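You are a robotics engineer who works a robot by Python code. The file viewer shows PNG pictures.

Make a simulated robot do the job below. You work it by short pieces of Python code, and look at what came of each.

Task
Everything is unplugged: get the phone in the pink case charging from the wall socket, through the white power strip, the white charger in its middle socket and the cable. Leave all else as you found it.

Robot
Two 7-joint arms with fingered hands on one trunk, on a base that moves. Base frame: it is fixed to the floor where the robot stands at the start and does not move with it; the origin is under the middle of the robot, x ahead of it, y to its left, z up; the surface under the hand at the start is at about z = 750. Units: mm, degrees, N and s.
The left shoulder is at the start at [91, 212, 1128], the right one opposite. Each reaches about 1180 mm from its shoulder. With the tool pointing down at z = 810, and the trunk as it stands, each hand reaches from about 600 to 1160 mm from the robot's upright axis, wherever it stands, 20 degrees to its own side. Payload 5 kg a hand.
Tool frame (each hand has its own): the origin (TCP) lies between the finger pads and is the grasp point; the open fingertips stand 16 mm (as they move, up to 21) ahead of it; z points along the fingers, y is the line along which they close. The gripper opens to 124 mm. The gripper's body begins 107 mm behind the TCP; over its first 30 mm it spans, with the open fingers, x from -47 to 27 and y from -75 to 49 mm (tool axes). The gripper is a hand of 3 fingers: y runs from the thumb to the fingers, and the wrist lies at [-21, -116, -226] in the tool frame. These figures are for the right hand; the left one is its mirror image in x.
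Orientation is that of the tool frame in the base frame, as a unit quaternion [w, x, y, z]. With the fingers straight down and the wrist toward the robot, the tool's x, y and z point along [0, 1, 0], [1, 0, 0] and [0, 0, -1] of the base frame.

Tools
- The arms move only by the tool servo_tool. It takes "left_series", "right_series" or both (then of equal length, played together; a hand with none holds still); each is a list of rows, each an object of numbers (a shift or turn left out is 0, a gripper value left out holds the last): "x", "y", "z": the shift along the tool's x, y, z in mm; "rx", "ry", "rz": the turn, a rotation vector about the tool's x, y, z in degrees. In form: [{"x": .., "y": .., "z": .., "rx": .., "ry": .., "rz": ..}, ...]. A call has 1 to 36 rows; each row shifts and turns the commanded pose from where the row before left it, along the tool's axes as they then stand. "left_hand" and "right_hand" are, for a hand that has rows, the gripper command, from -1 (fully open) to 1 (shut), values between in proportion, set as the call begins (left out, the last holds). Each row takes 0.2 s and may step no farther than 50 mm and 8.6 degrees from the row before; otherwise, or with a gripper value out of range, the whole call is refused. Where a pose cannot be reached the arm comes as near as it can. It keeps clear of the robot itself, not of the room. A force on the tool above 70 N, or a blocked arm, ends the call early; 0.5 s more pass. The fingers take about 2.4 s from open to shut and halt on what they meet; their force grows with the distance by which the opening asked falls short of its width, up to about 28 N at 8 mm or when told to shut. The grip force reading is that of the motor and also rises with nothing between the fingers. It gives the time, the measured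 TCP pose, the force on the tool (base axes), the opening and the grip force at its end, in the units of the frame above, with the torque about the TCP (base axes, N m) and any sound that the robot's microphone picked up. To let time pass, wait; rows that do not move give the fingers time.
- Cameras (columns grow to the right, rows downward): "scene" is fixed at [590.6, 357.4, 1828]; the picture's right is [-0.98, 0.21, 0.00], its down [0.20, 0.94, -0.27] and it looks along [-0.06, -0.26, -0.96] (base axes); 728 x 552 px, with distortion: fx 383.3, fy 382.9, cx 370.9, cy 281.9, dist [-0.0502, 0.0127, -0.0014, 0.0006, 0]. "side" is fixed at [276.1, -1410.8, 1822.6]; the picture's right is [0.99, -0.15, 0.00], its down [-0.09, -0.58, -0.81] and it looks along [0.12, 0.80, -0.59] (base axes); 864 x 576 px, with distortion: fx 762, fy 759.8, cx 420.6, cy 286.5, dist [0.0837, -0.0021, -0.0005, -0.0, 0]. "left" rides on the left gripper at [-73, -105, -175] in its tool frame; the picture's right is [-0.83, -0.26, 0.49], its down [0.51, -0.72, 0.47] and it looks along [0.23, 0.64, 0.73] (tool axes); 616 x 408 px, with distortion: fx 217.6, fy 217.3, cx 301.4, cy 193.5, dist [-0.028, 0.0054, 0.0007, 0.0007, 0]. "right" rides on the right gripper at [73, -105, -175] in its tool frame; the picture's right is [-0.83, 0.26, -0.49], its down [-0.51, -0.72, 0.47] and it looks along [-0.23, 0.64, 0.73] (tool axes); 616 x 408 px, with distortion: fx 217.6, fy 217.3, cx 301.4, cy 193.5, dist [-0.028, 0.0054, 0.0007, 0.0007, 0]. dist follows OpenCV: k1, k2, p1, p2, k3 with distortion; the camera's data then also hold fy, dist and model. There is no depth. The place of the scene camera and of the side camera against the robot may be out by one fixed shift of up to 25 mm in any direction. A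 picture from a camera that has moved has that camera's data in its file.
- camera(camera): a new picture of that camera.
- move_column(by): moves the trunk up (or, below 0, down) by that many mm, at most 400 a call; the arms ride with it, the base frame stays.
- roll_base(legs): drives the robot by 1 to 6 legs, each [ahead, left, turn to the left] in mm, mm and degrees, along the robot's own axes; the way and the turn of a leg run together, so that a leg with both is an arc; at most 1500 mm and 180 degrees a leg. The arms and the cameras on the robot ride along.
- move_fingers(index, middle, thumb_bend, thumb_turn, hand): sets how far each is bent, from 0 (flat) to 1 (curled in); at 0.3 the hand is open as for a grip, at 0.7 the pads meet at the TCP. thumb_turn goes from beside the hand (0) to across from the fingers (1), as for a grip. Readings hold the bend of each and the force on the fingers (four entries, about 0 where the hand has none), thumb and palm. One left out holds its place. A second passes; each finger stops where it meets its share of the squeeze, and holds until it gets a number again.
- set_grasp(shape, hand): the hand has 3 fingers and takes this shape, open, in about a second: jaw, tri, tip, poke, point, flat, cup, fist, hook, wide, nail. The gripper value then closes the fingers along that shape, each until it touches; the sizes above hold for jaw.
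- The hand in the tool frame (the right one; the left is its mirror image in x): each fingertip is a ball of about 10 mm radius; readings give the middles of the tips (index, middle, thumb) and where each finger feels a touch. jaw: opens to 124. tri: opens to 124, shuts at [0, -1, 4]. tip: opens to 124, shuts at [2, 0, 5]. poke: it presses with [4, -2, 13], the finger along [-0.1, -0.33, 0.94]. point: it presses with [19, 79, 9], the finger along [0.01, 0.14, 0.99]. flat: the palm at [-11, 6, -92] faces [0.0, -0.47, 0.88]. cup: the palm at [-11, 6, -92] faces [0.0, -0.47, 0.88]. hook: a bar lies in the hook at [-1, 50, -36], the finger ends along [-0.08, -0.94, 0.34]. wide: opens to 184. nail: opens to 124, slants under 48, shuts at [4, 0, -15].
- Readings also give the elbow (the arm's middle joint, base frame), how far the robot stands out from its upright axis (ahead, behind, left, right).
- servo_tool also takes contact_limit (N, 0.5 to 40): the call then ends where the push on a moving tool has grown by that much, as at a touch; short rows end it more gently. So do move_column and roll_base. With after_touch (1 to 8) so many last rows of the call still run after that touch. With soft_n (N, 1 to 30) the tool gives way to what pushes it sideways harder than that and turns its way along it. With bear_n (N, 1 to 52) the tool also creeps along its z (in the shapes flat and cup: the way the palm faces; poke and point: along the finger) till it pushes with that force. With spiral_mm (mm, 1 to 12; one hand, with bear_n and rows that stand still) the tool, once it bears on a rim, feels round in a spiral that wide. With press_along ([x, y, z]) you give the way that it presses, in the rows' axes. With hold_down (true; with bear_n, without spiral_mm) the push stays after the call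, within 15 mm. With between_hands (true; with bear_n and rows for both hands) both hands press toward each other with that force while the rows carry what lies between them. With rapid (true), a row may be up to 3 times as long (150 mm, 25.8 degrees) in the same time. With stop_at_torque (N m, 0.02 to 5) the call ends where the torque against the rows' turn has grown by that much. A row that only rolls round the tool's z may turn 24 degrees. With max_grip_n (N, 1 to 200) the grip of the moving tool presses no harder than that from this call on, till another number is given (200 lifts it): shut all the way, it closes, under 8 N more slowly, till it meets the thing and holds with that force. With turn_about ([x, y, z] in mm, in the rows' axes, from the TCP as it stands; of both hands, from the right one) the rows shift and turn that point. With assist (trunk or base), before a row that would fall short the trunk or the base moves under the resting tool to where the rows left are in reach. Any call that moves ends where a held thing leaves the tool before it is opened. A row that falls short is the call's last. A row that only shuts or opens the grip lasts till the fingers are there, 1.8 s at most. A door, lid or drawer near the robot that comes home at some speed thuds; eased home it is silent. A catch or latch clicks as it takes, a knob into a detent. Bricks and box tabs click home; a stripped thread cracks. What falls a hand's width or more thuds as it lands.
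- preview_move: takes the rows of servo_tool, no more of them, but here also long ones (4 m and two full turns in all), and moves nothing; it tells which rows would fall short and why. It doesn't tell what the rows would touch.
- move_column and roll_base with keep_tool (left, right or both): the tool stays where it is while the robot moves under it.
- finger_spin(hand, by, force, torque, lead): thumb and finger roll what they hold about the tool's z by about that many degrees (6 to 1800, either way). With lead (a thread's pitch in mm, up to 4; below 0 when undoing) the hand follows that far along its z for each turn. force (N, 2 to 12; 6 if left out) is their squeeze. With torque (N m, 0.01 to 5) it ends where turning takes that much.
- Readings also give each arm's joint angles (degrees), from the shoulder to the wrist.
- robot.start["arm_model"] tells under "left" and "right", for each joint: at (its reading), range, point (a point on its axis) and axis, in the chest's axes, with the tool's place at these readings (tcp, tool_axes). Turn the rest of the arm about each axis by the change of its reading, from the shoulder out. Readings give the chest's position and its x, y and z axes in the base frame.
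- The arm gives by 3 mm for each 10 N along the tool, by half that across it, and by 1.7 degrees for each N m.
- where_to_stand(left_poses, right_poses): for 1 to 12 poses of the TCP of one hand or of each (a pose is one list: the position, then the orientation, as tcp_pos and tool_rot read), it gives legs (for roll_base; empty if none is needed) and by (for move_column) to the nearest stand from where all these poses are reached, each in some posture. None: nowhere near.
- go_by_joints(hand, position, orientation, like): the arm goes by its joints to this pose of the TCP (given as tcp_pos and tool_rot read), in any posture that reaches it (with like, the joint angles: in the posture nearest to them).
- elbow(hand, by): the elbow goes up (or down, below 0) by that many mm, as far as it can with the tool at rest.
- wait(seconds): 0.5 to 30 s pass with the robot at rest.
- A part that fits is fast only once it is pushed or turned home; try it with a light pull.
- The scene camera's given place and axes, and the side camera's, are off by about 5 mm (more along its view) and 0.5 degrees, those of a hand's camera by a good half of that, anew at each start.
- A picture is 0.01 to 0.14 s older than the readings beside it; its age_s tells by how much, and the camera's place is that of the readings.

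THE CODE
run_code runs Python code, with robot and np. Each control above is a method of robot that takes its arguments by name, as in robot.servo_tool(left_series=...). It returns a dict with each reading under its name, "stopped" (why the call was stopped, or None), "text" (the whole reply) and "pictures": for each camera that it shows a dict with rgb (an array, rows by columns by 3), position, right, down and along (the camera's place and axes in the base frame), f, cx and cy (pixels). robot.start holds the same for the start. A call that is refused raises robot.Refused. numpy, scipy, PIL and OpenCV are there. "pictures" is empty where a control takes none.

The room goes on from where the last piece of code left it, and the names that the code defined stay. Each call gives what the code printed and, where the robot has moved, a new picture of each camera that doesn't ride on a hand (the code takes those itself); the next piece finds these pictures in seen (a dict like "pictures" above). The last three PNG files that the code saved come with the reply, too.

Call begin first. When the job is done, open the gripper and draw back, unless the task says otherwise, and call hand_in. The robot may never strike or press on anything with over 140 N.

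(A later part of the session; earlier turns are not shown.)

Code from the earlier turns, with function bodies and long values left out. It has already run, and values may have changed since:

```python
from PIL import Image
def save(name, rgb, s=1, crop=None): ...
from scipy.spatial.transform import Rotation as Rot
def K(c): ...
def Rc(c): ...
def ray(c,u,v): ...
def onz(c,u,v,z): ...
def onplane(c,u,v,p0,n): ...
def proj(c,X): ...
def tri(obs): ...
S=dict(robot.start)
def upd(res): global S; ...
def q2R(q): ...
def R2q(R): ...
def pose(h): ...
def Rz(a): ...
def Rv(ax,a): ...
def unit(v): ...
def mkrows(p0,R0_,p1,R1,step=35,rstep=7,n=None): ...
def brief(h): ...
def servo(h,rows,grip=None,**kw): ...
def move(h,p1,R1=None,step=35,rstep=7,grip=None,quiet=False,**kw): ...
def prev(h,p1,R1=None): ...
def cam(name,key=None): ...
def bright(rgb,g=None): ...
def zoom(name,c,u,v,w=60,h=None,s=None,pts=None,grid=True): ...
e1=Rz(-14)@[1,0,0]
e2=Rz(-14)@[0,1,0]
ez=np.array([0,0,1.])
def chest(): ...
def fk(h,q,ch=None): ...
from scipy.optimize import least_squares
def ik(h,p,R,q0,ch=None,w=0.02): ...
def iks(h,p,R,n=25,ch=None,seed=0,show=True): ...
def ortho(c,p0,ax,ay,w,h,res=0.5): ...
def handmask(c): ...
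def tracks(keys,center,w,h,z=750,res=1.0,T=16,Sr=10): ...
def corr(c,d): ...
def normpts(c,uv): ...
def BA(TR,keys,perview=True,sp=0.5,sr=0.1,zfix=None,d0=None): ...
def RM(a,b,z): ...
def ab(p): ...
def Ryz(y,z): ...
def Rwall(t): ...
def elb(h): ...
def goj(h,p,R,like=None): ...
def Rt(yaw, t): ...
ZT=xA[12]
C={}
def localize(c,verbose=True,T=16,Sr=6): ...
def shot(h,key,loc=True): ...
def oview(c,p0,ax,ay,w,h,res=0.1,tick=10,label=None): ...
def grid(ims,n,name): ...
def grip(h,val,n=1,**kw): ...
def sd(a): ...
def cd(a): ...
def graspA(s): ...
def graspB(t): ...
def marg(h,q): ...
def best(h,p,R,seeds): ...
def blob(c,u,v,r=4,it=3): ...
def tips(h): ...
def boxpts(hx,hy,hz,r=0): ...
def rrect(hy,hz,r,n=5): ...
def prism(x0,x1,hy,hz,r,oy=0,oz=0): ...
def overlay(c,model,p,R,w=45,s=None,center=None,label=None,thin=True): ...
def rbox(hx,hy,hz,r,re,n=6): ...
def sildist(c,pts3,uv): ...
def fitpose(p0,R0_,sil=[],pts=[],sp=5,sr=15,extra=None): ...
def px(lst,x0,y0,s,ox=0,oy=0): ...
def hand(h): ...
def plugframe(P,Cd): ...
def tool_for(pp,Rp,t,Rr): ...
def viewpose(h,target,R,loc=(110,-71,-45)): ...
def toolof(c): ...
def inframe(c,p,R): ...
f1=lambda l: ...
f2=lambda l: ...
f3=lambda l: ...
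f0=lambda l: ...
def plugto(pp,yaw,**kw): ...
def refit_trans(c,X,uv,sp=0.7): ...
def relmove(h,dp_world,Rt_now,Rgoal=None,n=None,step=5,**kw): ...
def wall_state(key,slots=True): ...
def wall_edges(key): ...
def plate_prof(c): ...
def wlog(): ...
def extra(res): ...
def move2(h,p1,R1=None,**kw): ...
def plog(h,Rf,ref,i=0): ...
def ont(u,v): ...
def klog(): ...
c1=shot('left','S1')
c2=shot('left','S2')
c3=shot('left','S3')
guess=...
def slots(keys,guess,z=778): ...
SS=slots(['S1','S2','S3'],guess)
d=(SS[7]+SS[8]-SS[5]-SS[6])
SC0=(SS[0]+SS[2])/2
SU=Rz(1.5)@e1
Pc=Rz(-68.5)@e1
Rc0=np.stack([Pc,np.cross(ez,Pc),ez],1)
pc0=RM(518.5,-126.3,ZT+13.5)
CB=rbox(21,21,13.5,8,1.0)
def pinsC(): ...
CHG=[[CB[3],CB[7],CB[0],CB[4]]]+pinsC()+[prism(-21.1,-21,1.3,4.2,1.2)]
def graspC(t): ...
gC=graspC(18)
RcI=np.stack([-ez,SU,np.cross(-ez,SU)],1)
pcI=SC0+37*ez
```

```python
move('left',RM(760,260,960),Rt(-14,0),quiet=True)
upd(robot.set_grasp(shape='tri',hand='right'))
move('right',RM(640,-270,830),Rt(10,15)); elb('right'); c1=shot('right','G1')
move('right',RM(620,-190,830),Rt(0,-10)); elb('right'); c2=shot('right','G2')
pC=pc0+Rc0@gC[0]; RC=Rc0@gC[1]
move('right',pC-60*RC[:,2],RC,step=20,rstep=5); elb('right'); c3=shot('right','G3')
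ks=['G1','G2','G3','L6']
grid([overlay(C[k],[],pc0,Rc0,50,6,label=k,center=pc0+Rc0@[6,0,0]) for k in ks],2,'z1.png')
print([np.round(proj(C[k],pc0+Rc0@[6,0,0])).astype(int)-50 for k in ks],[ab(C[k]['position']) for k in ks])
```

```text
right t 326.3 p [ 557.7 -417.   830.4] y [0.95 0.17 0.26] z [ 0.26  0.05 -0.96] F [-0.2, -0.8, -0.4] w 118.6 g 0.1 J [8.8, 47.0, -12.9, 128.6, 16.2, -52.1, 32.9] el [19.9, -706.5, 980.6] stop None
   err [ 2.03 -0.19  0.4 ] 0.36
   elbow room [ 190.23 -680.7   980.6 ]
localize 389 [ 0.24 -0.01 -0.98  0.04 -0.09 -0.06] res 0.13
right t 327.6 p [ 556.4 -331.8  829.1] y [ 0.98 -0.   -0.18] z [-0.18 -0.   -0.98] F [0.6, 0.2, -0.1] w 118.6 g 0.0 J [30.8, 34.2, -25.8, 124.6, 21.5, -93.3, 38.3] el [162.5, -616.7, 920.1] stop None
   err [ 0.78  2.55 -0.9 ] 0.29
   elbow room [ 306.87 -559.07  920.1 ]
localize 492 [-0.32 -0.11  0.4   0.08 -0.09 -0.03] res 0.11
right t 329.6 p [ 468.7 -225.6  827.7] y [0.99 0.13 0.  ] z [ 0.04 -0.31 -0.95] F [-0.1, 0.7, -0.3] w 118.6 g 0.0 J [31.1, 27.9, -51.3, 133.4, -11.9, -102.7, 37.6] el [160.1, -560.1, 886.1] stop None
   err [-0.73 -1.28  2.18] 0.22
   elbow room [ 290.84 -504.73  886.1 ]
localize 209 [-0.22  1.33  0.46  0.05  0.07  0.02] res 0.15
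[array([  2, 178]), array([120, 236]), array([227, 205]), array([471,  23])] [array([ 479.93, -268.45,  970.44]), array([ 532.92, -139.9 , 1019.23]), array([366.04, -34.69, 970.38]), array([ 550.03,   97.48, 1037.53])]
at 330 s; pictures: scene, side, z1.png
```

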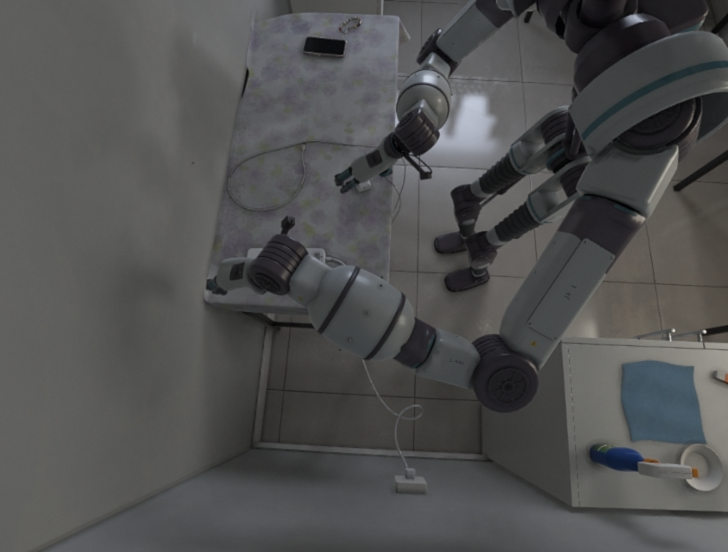

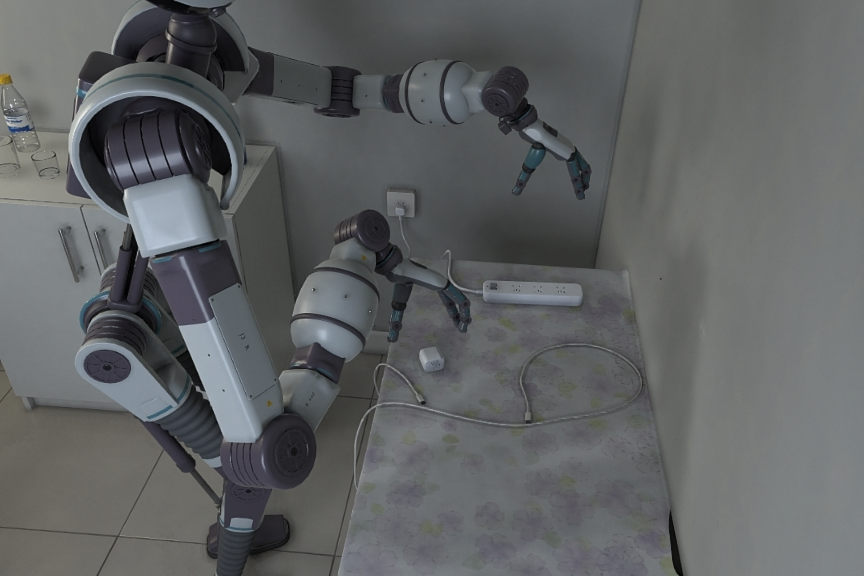

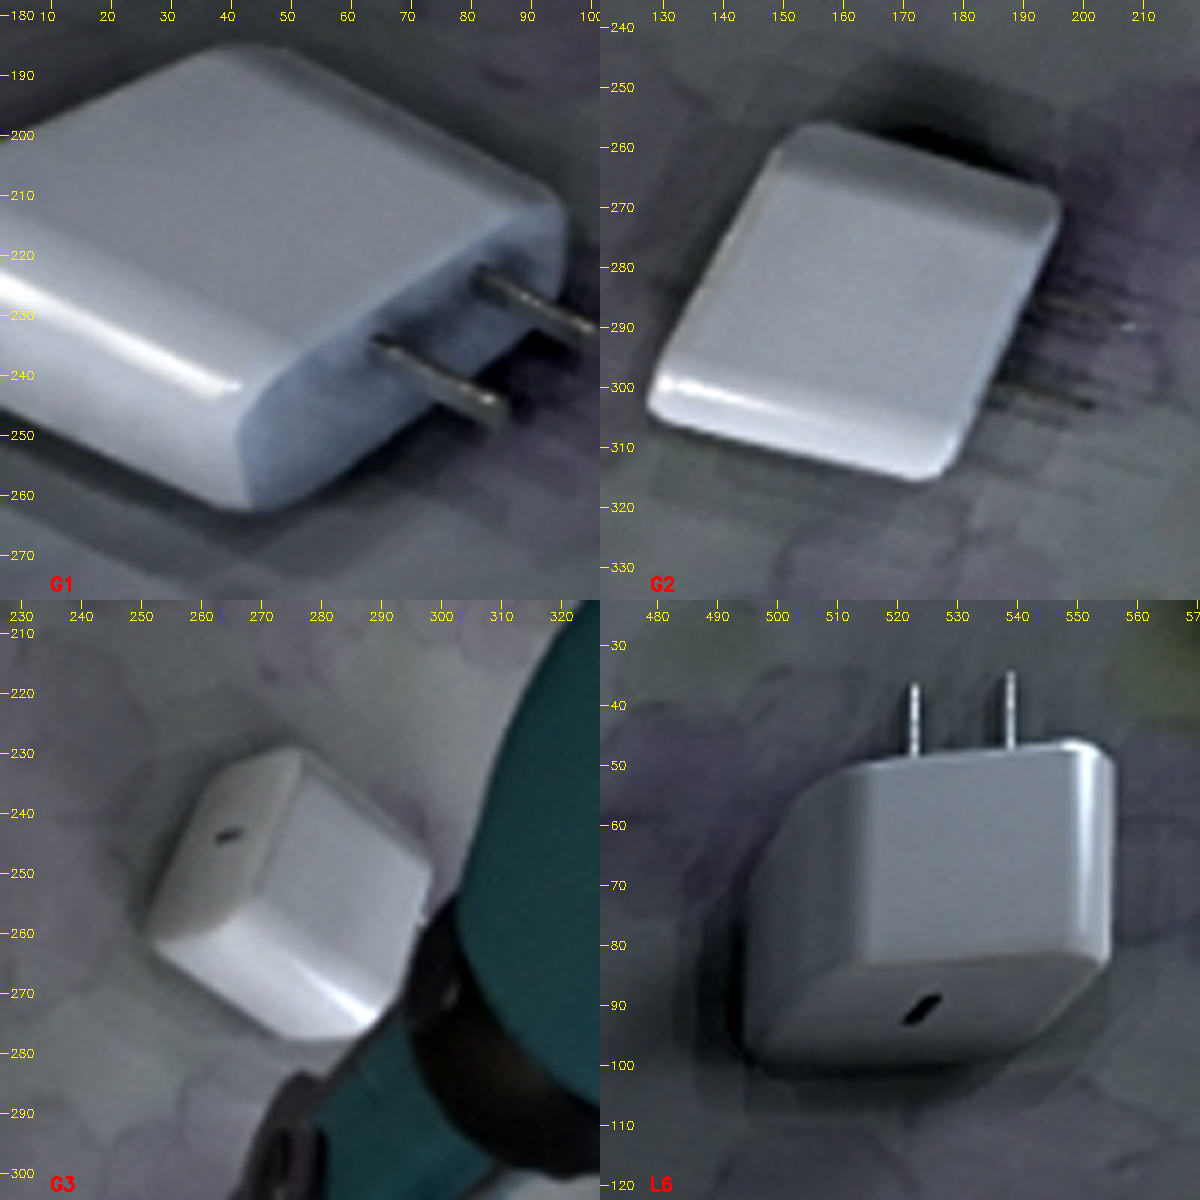

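```python
g1=lambda l:px(l,2,178,6); g2=lambda l:px(l,120,236,6,600,0); g3=lambda l:px(l,227,205,6,0,600); g4=lambda l:px(l,471,23,6,600,600)
silC=[(C['G1'],g1([(50,108),(150,66),(230,43),(290,50),(400,105),(530,178),(565,215),(560,280),(400,432),(300,500),(240,514),(150,480),(30,415)])),
      (C['G2'],g2([(810,122),(900,145),(1040,190),(1060,215),(1010,325),(955,460),(920,480),(780,450),(655,418),(648,400),(705,280),(770,155)])),
      (C['G3'],g3([(290,745),(230,765),(185,845),(147,925),(200,980),(290,1038),(340,1040),(432,880),(370,810)])),
      (C['L6'],g4([(900,757),(1060,740),(1110,758),(1113,850),(1112,960),(1020,1055),(900,1075),(770,1075),(745,1040),(747,900),(790,812),(840,770)]))]
def cm(x):
    R=Rz(x[2])@Rc0; p=pc0+[x[0],x[1],0]; p[2]=ZT+x[5]
    return p,R,np.vstack(rbox(x[3],x[4],x[5],x[6],1.0))
def f(x):
    p,R,M=cm(x); r=[sildist(c,M@R.T+p,uv) for c,uv in silC]
    L=x[3]+x[9]; zo=x[7]
    P3=lambda v:R@np.array(v)+p
    r+=[proj(C['G1'],P3([L,-6.35,zo]))-g1((503,412)),proj(C['G1'],P3([x[3],-6.35,zo]))-g1((372,345)),proj(C['G1'],P3([x[3],6.35,zo]))-g1((475,275)),
        proj(C['L6'],P3([L,6.35,zo+3.1]))-g4((915,683)),proj(C['L6'],P3([L,-6.35,zo+3.1]))-g4((1011,672)),
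        proj(C['L6'],P3([-x[3],0,x[8]]))-g4((922,1009)),proj(C['G3'],P3([-x[3],0,x[8]]))-g3((230,836))]
    return np.concatenate(r)
s=least_squares(f,[0,0,0,21,21,13.5,8,3,0,16],loss='soft_l1',f_scale=0.5); print(s.x,np.sqrt(np.mean(s.fun**2))); print(s.fun[-14:])
pc0,Rc0,CBp=cm(s.x); xs=s.x.copy()
CB=rbox(xs[3],xs[4],xs[5],xs[6],1.0); CL=xs[3]+xs[9]; CZ=xs[7]
CHG=[[CB[3],CB[7],CB[0],CB[4]],prism(xs[3],CL,.7,3.1,.1,6.35,CZ),prism(xs[3],CL,.7,3.1,.1,-6.35,CZ),prism(-xs[3]-.1,-xs[3],1.3,4.2,1.2,0,xs[8])]
grid([overlay(C[k],CHG,pc0,Rc0,40,5,label=k,center=pc0+Rc0@[6,0,0]) for k in ['G1','G2','G3','L6','R6','R8']],3,'z1.png'); print(ab(pc0))
```

```text
[-0.18 -1.41  0.06 20.32 21.23 16.44  8.87  9.9   2.7  16.7 ] 0.5634358027348515
[-0.   -0.05 -1.15 -0.15 -1.16 -0.13 -0.33  0.09 -0.42 -0.14  0.01 -0.11
 -0.06  0.41]
[ 518.67 -127.71  765.81]
at 330 s; pictures: z1.png
```

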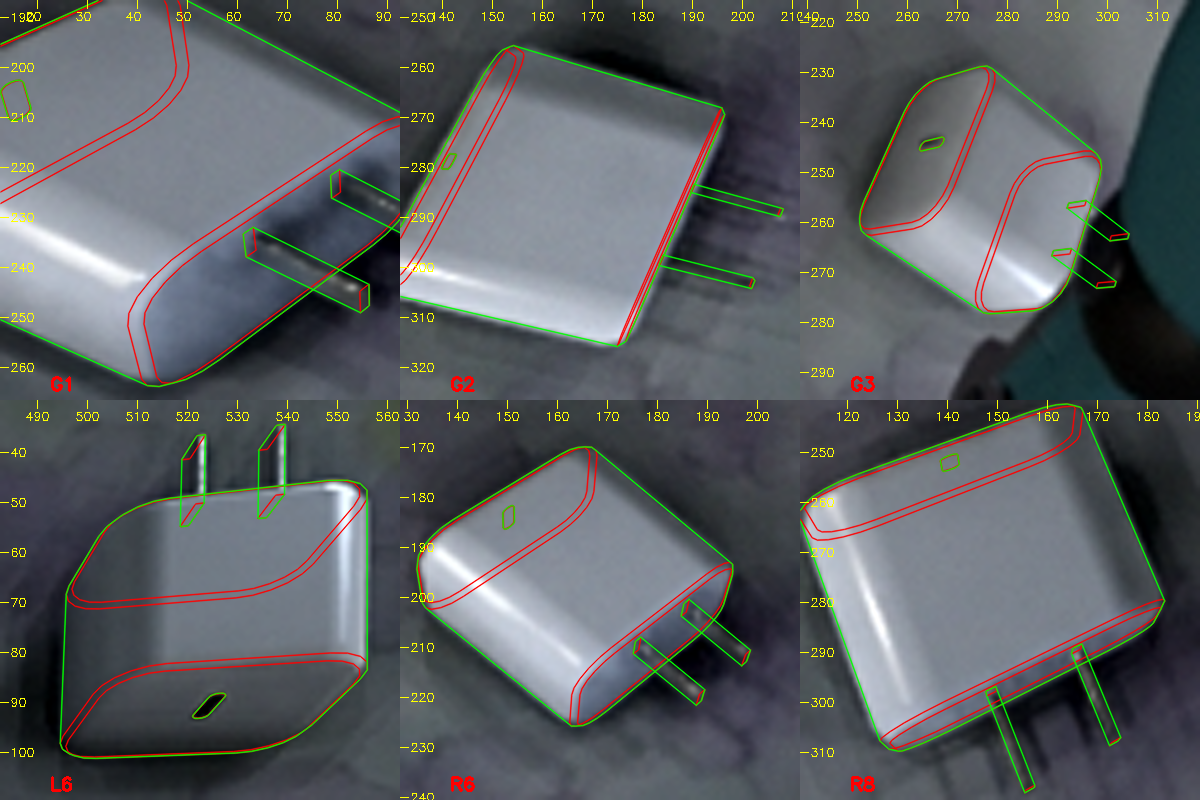

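```python
def graspC(t):
    R=Ryz([0,1,0],np.array([sd(t),0,-cd(t)])); return np.array([-2.5,0,0.3])-R@[0,0,4.3],R
gC=graspC(20); pC=pc0+Rc0@gC[0]; RC=Rc0@gC[1]
grip('right',-0.05,2)
move2('right',pC-35*RC[:,2],RC,step=15,rstep=4)
move2('right',pC,RC,step=8,contact_limit=4)
print((tips('right')-pc0)@Rc0)
grip('right',1.0,5,max_grip_n=26); hand('right'); print((tips('right')-pc0)@Rc0)
c=shot('right','G4'); grid([overlay(c,CHG,pc0,Rc0,45,8)],1,'z1.png')
```

```text
right t 332.7 p [ 470.5 -234.5  803.1] y [ 0.99  0.12 -0.  ] z [ 0.04 -0.34 -0.94] F [0.6, 0.0, -1.0] w 64.8 g 0.0 J [30.2, 28.5, -52.0, 130.9, -14.0, -100.7, 38.1] el [150.7, -562.6, 888.5] stop None
   err [ 0.23 -0.91  0.06]
right t 335.0 p [ 472.5 -244.6  771.3] y [0.99 0.13 0.  ] z [ 0.05 -0.34 -0.94] F [-0.5, 0.4, 1.2] w 64.7 g 0.1 J [28.6, 30.5, -52.4, 128.3, -14.3, -95.8, 39.9] el [137.1, -577.0, 894.4] stop stopped in row 5 (right hand): the force on the tool changed by as much as was asked; the commanded pose now lies on the row's line, as far along as the tool got
   err [0.65 0.86 1.15]
[[-14.76  42.06  -3.06]
 [  8.63  42.99   4.32]
 [ -3.09 -42.13   1.17]]
right {'width': 36.8, 'gripper_force': 18.0, 'finger forces': [9.2, 7.9, 0.1, 0.1, 16.4, 0.1], 'fingertips': [[13.0, 26.8, 4.6], [-12.7, 26.8, 5.2], [-0.6, -30.9, 3.4]], 'touch': [[13.5, 21.3, 5.6], [-13.8, 20.0, 5.0], [-0.3, -22.6, 3.0]], 'ft_force': [0.1, -0.3, -0.8], 'moment': [-0.02, 0.0, 0.0]}
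[[-15.49  27.65  -3.21]
 [  8.85  27.7    5.05]
 [ -3.04 -30.03   2.62]]
localize 178 [-0.18  0.92  0.1   0.17  0.13 -0.  ] res 0.17
at 337 s; pictures: scene, side, z1.png
```

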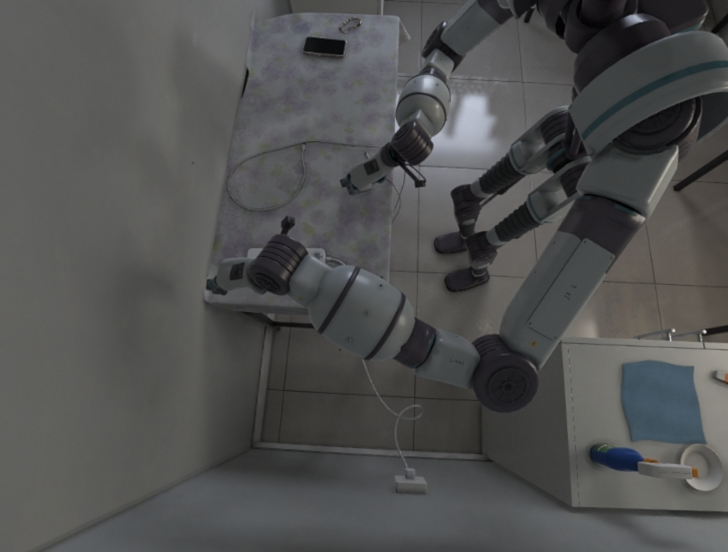

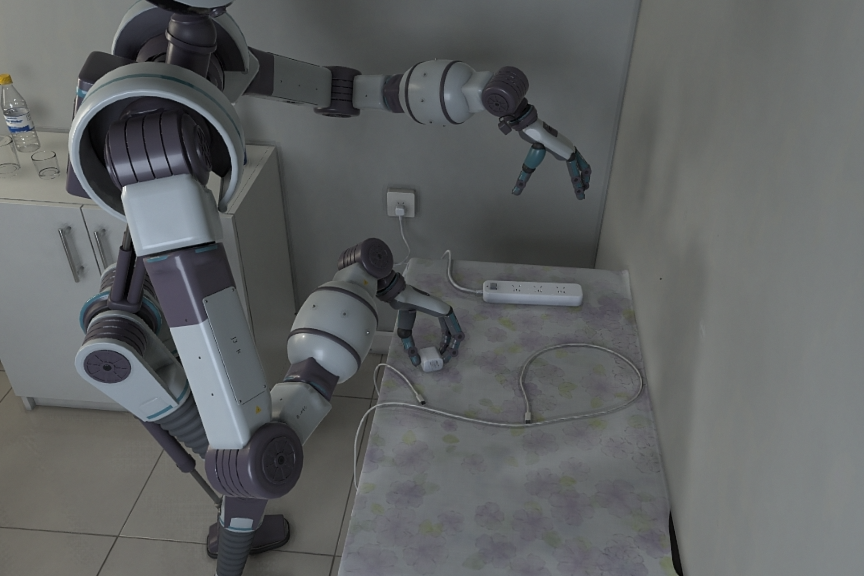

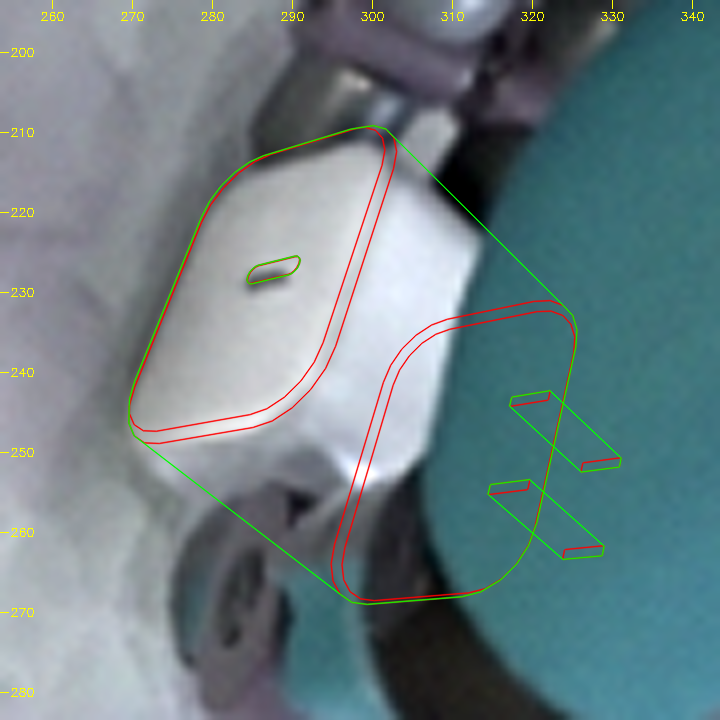

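```python
pr_,Rr_=toolof(c); tC=Rr_.T@(pc0-1.5*Rc0[:,1]-pr_); RCt=Rr_.T@Rc0
p,R=pose('right'); move('right',p+[0,0,45]+25*e1,R,step=10); hand('right')
def slerp(Ra,Rb,f): return Ra@Rot.from_rotvec(f*Rot.from_matrix(Ra.T@Rb).as_rotvec()).as_matrix()
move('right',*tool_for(RM(650,-40,880),slerp(Rc0,RcI,0.5),tC,RCt),step=15,rstep=4); elb('right')
def chg_at(h): return SC0+h*ez-RcI@[CL,0,CZ]
move('right',*tool_for(chg_at(45),RcI,tC,RCt),step=15,rstep=4); elb('right'); hand('right')
print(ab(fk('right',S['right_joint angles'])[2]).round(0))
c=shot('right','G5'); cl=shot('left','G6')
p,R=toolof(c)
grid([overlay(k,CHG,p+R@tC,R@RCt,45,7) for k in (c,cl)],2,'z1.png')
```

```text
right t 339.0 p [ 496.6 -251.   816.2] y [ 0.99  0.13 -0.  ] z [ 0.05 -0.34 -0.94] F [1.0, 0.3, -0.4] w 36.8 g 18.1 J [31.9, 29.7, -49.1, 130.5, -10.3, -99.8, 36.2] el [162.3, -574.1, 896.5] stop None
   err [-0.26 -0.45 -0.2 ] 0.0
right {'width': 36.8, 'gripper_force': 18.1, 'finger forces': [8.4, 7.8, 0.0, 0.0, 16.3, 0.0], 'fingertips': [[13.0, 26.8, 4.6], [-12.7, 26.8, 5.2], [-0.6, -30.9, 3.4]], 'touch': [[12.0, 20.0, 4.2], [-13.2, 19.3, 5.6], [-0.2, -23.5, 3.0]], 'ft_force': [1.0, 0.3, -0.4], 'moment': [0.0, 0.01, 0.02]}
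right t 341.8 p [ 622.9 -195.   890.5] y [ 1.   -0.04  0.08] z [ 0.09  0.41 -0.91] F [1.0, -0.2, -0.3] w 36.8 g 18.0 J [31.2, 24.4, -25.6, 123.5, 19.5, -73.7, 48.4] el [170.0, -545.8, 887.0] stop None
   err [1.04 0.54 2.59] 0.23
   elbow room [ 296.99 -488.46  887.  ]
right t 344.9 p [751.6 -65.5 865.8] y [ 0.98 -0.22  0.  ] z [ 0.2   0.92 -0.34] F [0.2, -0.1, -0.3] w 37.3 g 18.4 J [34.1, 12.8, -26.9, 95.1, 39.3, -29.8, 56.0] el [200.1, -449.3, 864.3] stop None
   err [-0.66 -0.18 -1.7 ] 0.18
   elbow room [ 302.85 -387.55  864.3 ]
right {'width': 37.3, 'gripper_force': 18.4, 'finger forces': [8.4, 8.0, 0.0, 0.0, 16.4, 0.1], 'fingertips': [[12.4, 26.8, 4.8], [-12.7, 26.5, 3.7], [1.1, -31.4, 3.1]], 'touch': [[12.1, 19.8, 4.8], [-13.3, 20.3, 3.7], [1.2, -22.9, 3.4]], 'ft_force': [0.2, -0.1, -0.3], 'moment': [-0.01, 0.02, -0.01]}
[[ 115. -255. 1311.]
 [ 135. -336. 1311.]
 [ 177. -359. 1176.]
 [ 300. -388.  864.]
 [ 416. -299.  860.]
 [ 634. -103.  922.]
 [ 666.  -60.  907.]]
localize: too few 1
localize 223 [-0.87 -0.05 -0.3   0.02  0.03  0.06] res 0.15
at 345 s; pictures: scene, side, z1.png
```

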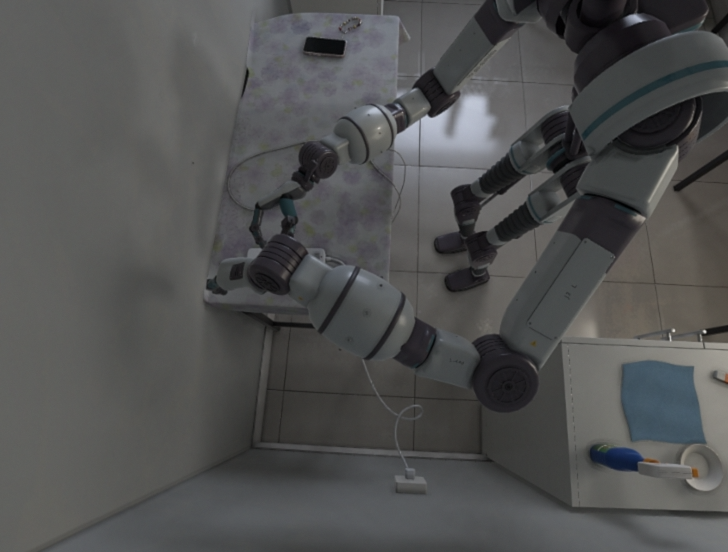

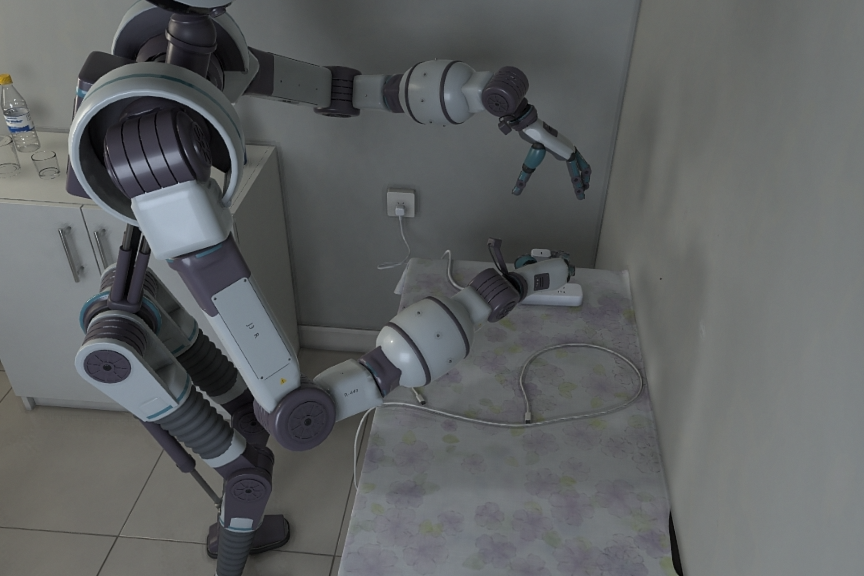

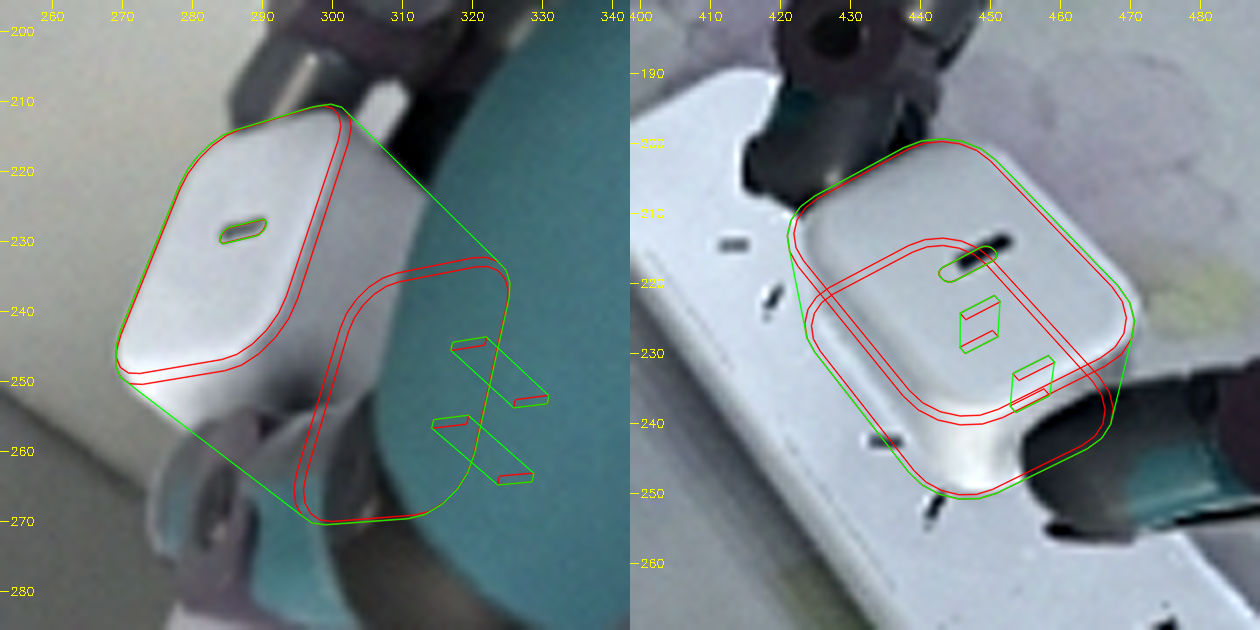

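```python
upd(robot.elbow(hand='right',by=110)); elb('right')
grip('left',0.7)
Rl=Rt(-38,58); vp=viewpose('left',SC0+15*ez,Rl,(92,-88,-20)); print(ab(vp))
m,q=best('left',vp,Rl,[S['left_joint angles']]); print(m,q,ab(fk('left',q)[2]).round(0))
move('left',vp+[0,0,80]+40*e2,Rl,step=20,rstep=5,contact_limit=5); elb('left')
move('left',vp,Rl,step=15,contact_limit=4); elb('left'); print(ab(fk('left',S['left_joint angles'])[2]).round(0))
cl=shot('left','G7'); c=shot('right','G8',False); p,R=toolof(c)
grid([overlay(cl,CHG,p+R@tC,R@RCt,75,6,center=SC0+35*ez)],1,'z1.png'); save('l.png',cl['rgb'],2)
```

```text
elbow room [ 433.58 -495.22  967.8 ]
[839.96 172.   858.58]
60.99844305291514 [ 54.75  38.   -55.45  78.38  30.89  18.73  19.67] [[  53.   -7. 1311.]
 [  33.   75. 1311.]
 [  75.  176. 1218.]
 [ 203.  397.  999.]
 [ 339.  383.  946.]
 [ 618.  294.  880.]
 [ 668.  272.  885.]]
left t 353.8 p [866.3   0.5 938.6] y [ 0.41 -0.33  0.85] z [ 0.67 -0.52 -0.53] F [-0.5, 0.0, -0.4] w 16.2 g 0.1 J [62.9, 46.1, -62.3, 84.6, 44.7, 17.1, 15.0] el [304.8, 386.0, 1062.3] stop None
   err [ 0.   -1.99  0.02] 0.27
   elbow room [ 202.36  448.27 1062.3 ]
left t 357.9 p [854.8 -35.2 857.8] y [ 0.42 -0.33  0.85] z [ 0.66 -0.52 -0.53] F [0.1, -0.1, -0.1] w 16.2 g 0.0 J [58.3, 40.1, -62.0, 78.6, 42.5, 20.6, 12.0] el [305.3, 346.5, 1018.6] stop None
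   err [-1.82  1.12 -0.78] 0.37
   elbow room [ 212.41  410.07 1018.6 ]
[[  53.   -7. 1311.]
 [  33.   75. 1311.]
 [  77.  181. 1225.]
 [ 211.  412. 1019.]
 [ 343.  395.  961.]
 [ 616.  298.  881.]
 [ 666.  275.  885.]]
localize 64 [ 0.11  0.16 -0.42 -0.07 -0.02  0.01] res 0.07
at 358 s; pictures: scene, side, z1.png, l.png
```

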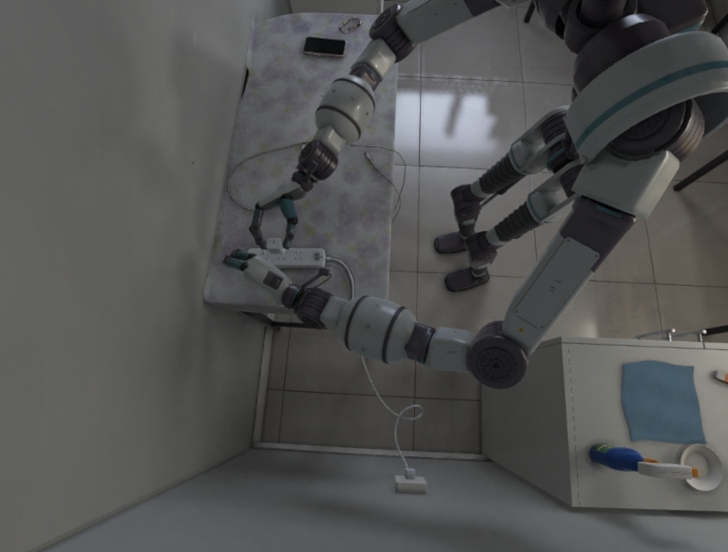

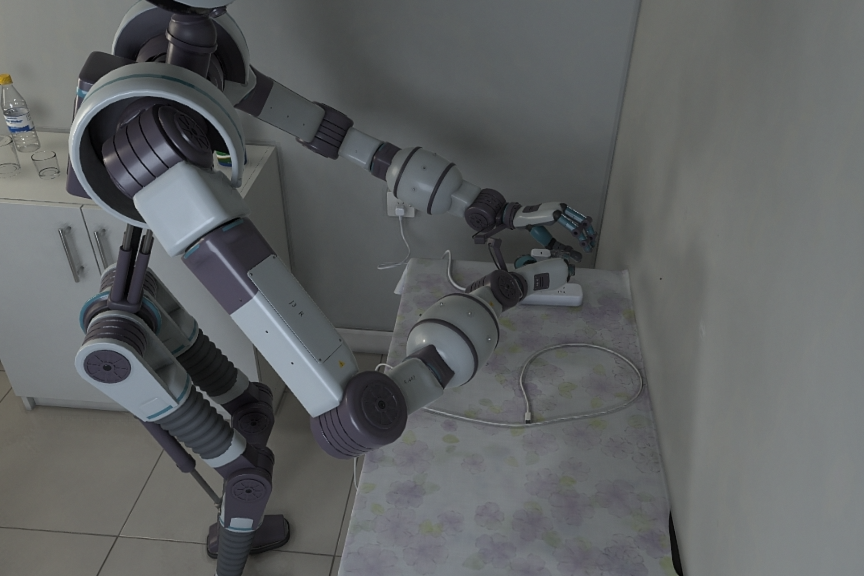

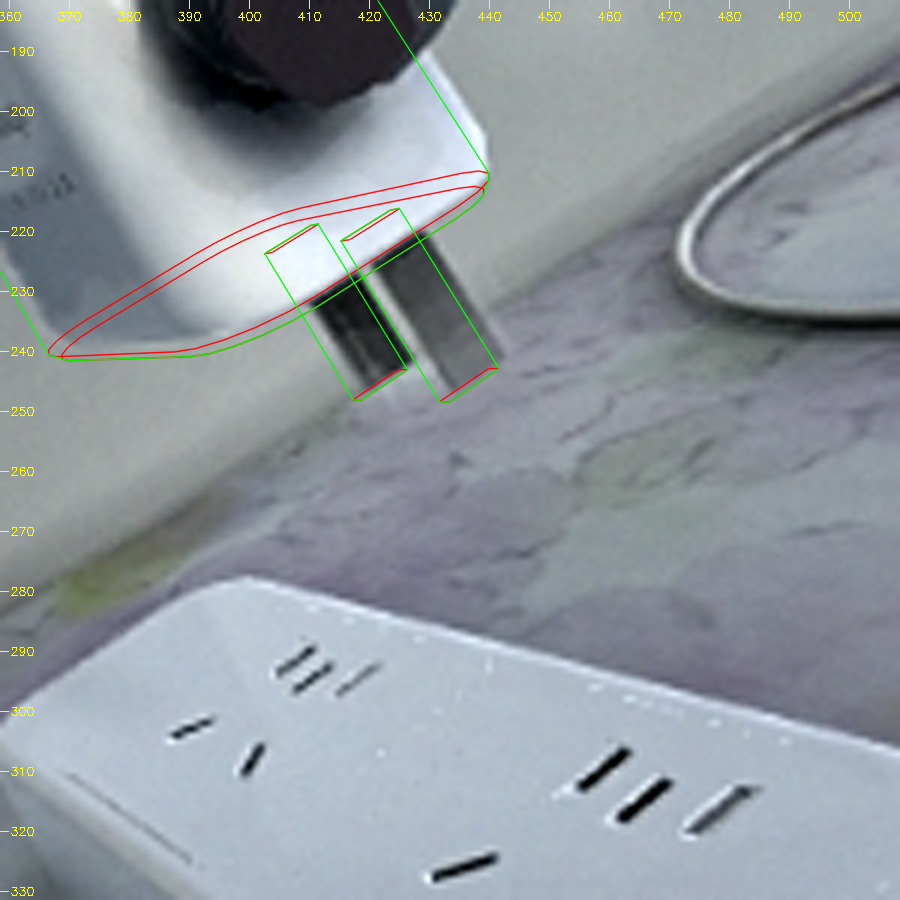

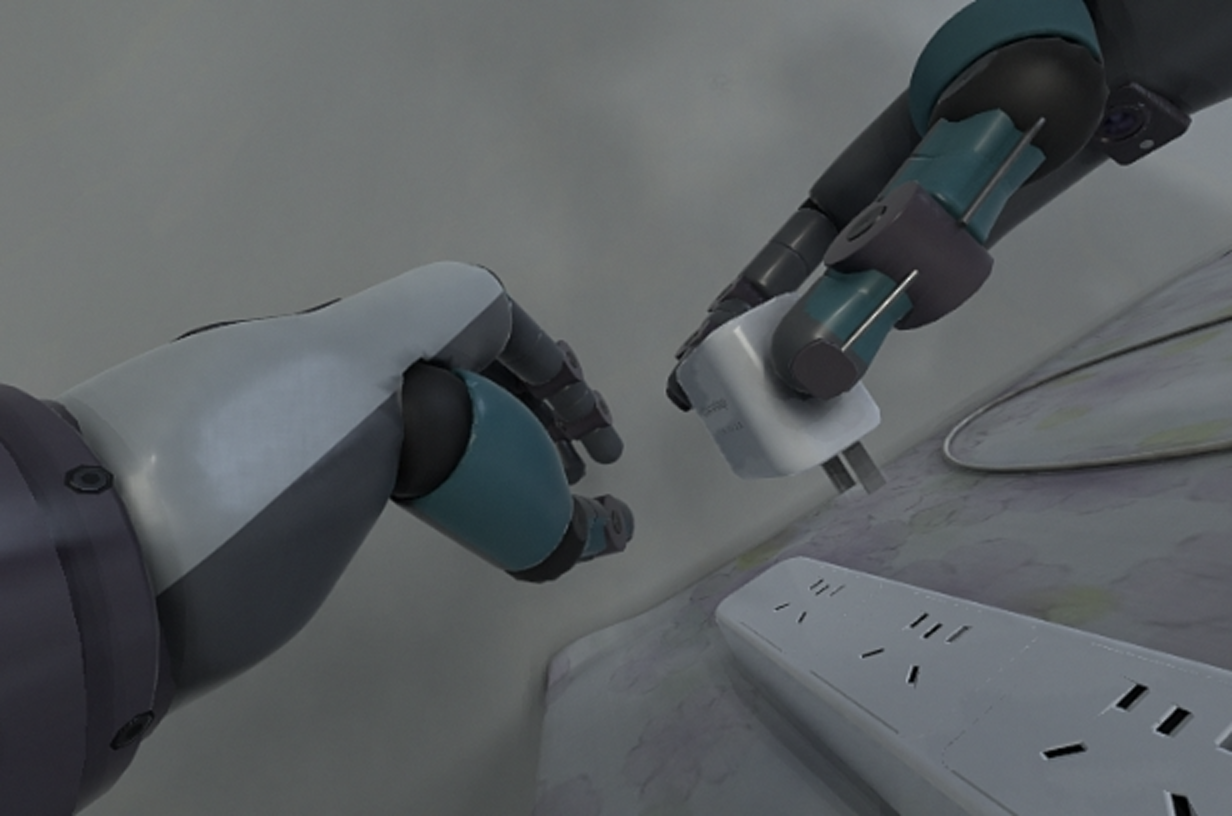

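```python
pg,Rg=tool_for(chg_at(4),RcI,tC,RCt)
relmove('right',pg-p,R,Rg,step=8); brief('right'); print(ab(fk('right',S['right_joint angles'])[2]).round(0)[3:])
cl=shot('left','G9'); c=shot('right','G10',False); p,R=toolof(c)
def slotmodel(): return [prism(CL,CL+.01,.8,3.5,.1,6.35,CZ),prism(CL,CL+.01,.8,3.5,.1,-6.35,CZ)]
ctr=SC0+8*ez
a=overlay(cl,CHG[1:3],chg_at(4),RcI,32,10,center=ctr); b=overlay(cl,slotmodel(),chg_at(0),RcI,32,10,center=ctr)
grid([a,b],2,'z1.png'); print(np.round(proj(cl,ctr)).astype(int)-32, 'by right pose',(p+R@(tC+RCt@[CL,0,CZ])-SC0)@RcI)
```

```text
right t 359.3 p [751.6 -65.  827.9] y [ 0.98 -0.22  0.  ] z [ 0.2   0.92 -0.34] F [-0.3, 0.5, -0.9] w 37.7 g 17.8 J [51.0, 29.6, -59.5, 90.7, -2.1, -14.8, 123.2] el [289.5, -568.9, 950.4] stop None
[[ 418. -481.  952.]
 [ 502. -369.  912.]
 [ 636. -101.  884.]
 [ 668.  -59.  869.]]
localize 12 [ 0.    0.19 -0.32 -0.02  0.05  0.04] res 0.13
[429 268] by right pose [-4.34 -1.52 -0.06]
at 359 s; pictures: scene, side, z1.png
```

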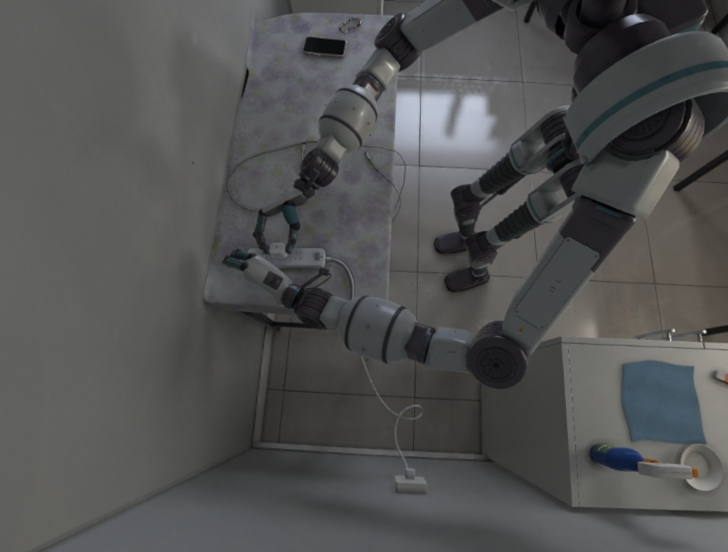

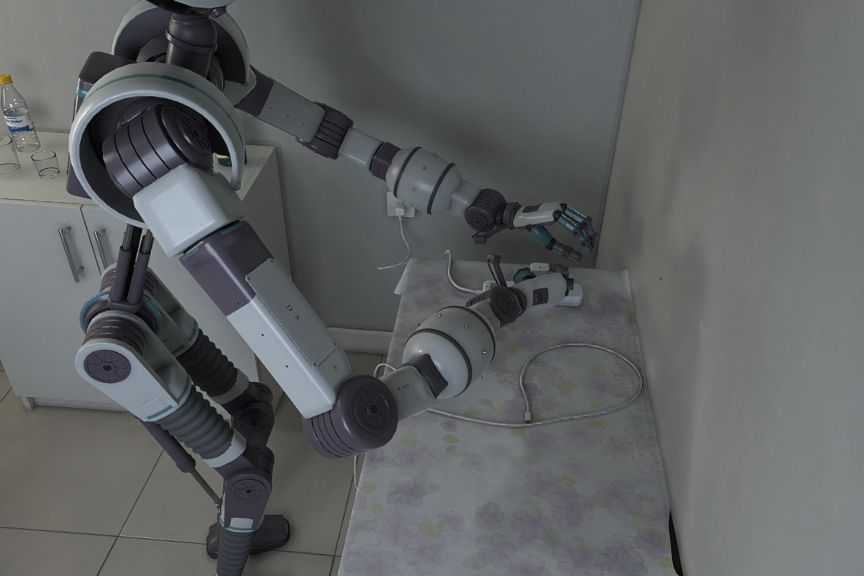

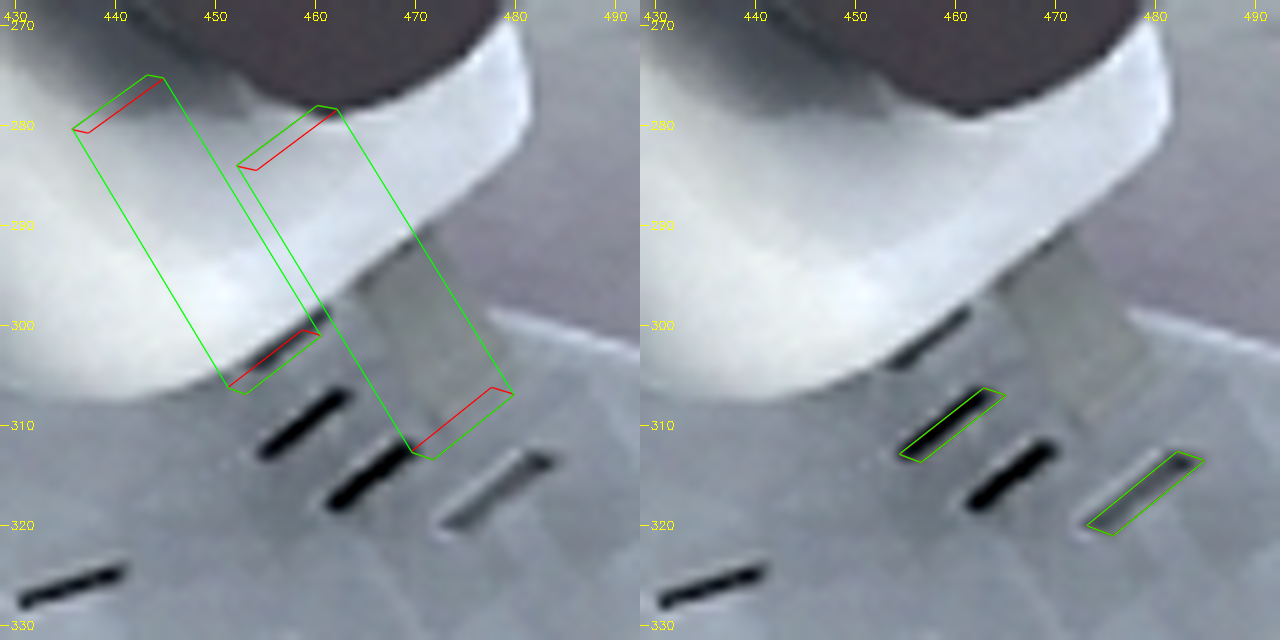

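```python
relmove('right',1.0*SU+0.7*e2-2*ez,R)
cl=shot('left','G11',False); cl=dict(C['G9'],rgb=cl['rgb'])
a=overlay(cl,CHG[1:3],chg_at(2.5),RcI,32,10,center=ctr)
def clog():
    upd(robot.wait(seconds=0.5)); c=shot('right','tmp',False); p,R=toolof(c)
    F=np.array(S['right_ft_force'])@RcI
    print('tip (down,S,T)',(p+R@(tC+RCt@[CL,0,CZ])-SC0)@RcI,'ang',np.degrees(Rot.from_matrix(RcI.T@R@RCt).as_rotvec()),'F',F,'M',np.array(S['right_moment'])@RcI); return F,R
F,R=clog()
PAc=[float(v) for v in RCt[:,0]]
res=servo('right',[{'x':0.0}]*4,bear_n=14,spiral_mm=2.5,press_along=PAc); extra(res)
F,R=clog(); hand('right')
cl=shot('left','G12',False); cl=dict(C['G9'],rgb=cl['rgb'])
b=overlay(cl,[],chg_at(0),RcI,32,10,center=ctr); grid([a,b],2,'z1.png')
```

```text
tip (down,S,T) [-3.04  0.28 -1.23] ang [-0.13 -0.01  0.07] F [ 0.8  -0.18 -1.29] M [-0.02 -0.02  0.01]
None {'left_mean force': [0.04, -0.01, 0.04], 'right_mean force': [0.34, 0.37, 4.39], 'the right tool went since the first touch': [-0.7, -0.6, -0.2]}
tip (down,S,T) [ 0.79 -0.42 -0.63] ang [-0.05  0.23 -0.31] F [-3.5   0.26  0.25] M [ 0.02 -0.04 -0.  ]
right {'width': 36.3, 'gripper_force': 26.2, 'finger forces': [12.0, 11.3, 0.0, 0.0, 23.0, 0.0], 'fingertips': [[12.4, 26.8, 4.8], [-12.1, 27.1, 3.9], [0.3, -31.3, 2.8]], 'touch': [[12.0, 19.9, 4.9], [-12.3, 20.9, 4.9], [0.3, -23.4, 3.4]], 'ft_force': [0.2, -0.3, 3.5], 'moment': [-0.04, 0.01, -0.02]}
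at 378 s; pictures: scene, side, z1.png
```

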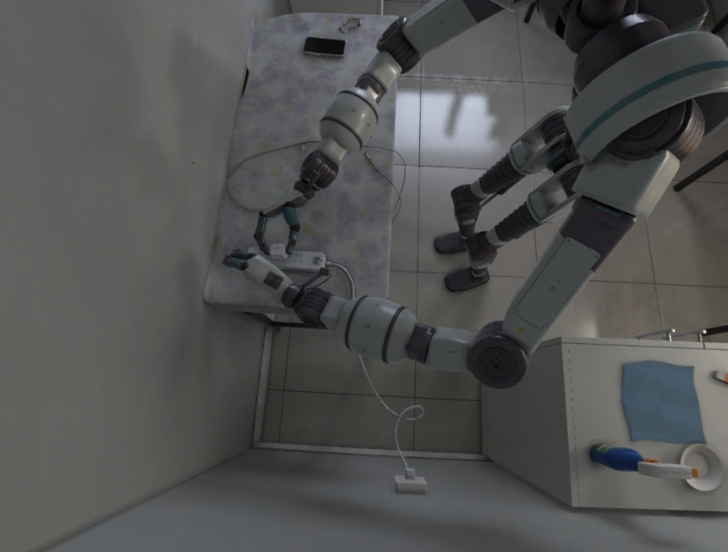

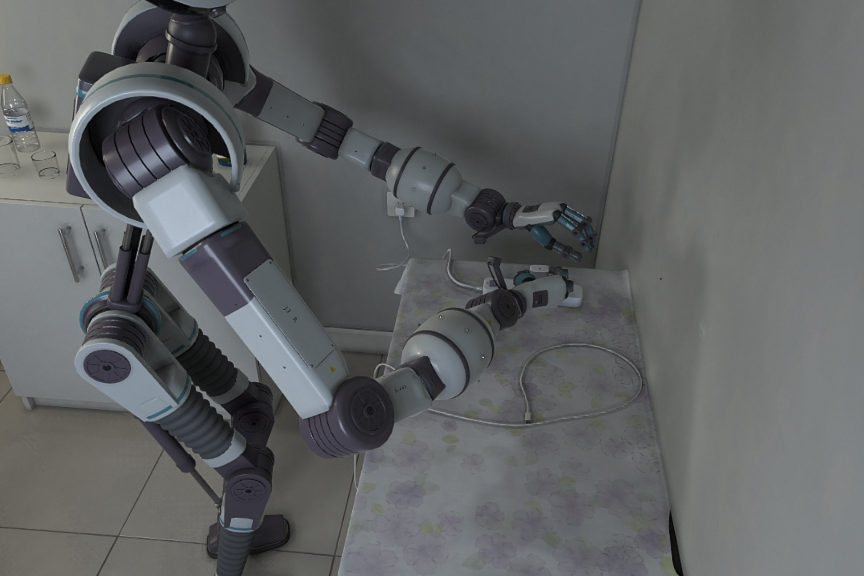

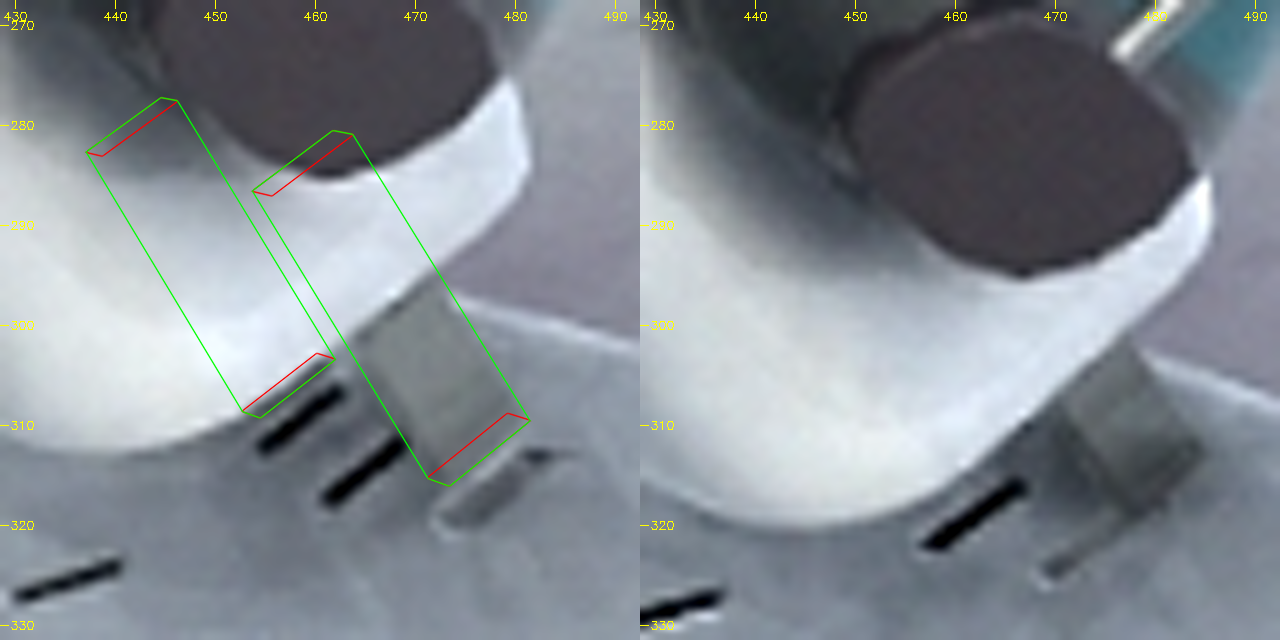

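```python
relmove('right',30*ez,R,step=6); brief('right')
cl=shot('left','G13')
im=oview(cl,RM(745,125,779.55),e1,-e2,200,90,0.18); Image.fromarray(im).save('z1.png')
c2=cam('scene'); zoom('z2.png',c2,300,262,60,40)
```

```text
right t 379.4 p [751.9 -64.7 848.9] y [ 0.98 -0.22 -0.  ] z [ 0.2   0.92 -0.34] F [-0.2, -0.6, -0.2] w 37.7 g 18.2 J [51.5, 30.1, -58.7, 93.1, 2.6, -17.0, 119.3] el [291.9, -573.2, 956.0] stop None
localize 52 [ 0.17 -0.14 -0.83 -0.09 -0.07  0.04] res 0.11
z2.png origin 240 222 scale 8
at 379 s; pictures: scene, side, z1.png, z2.png
```

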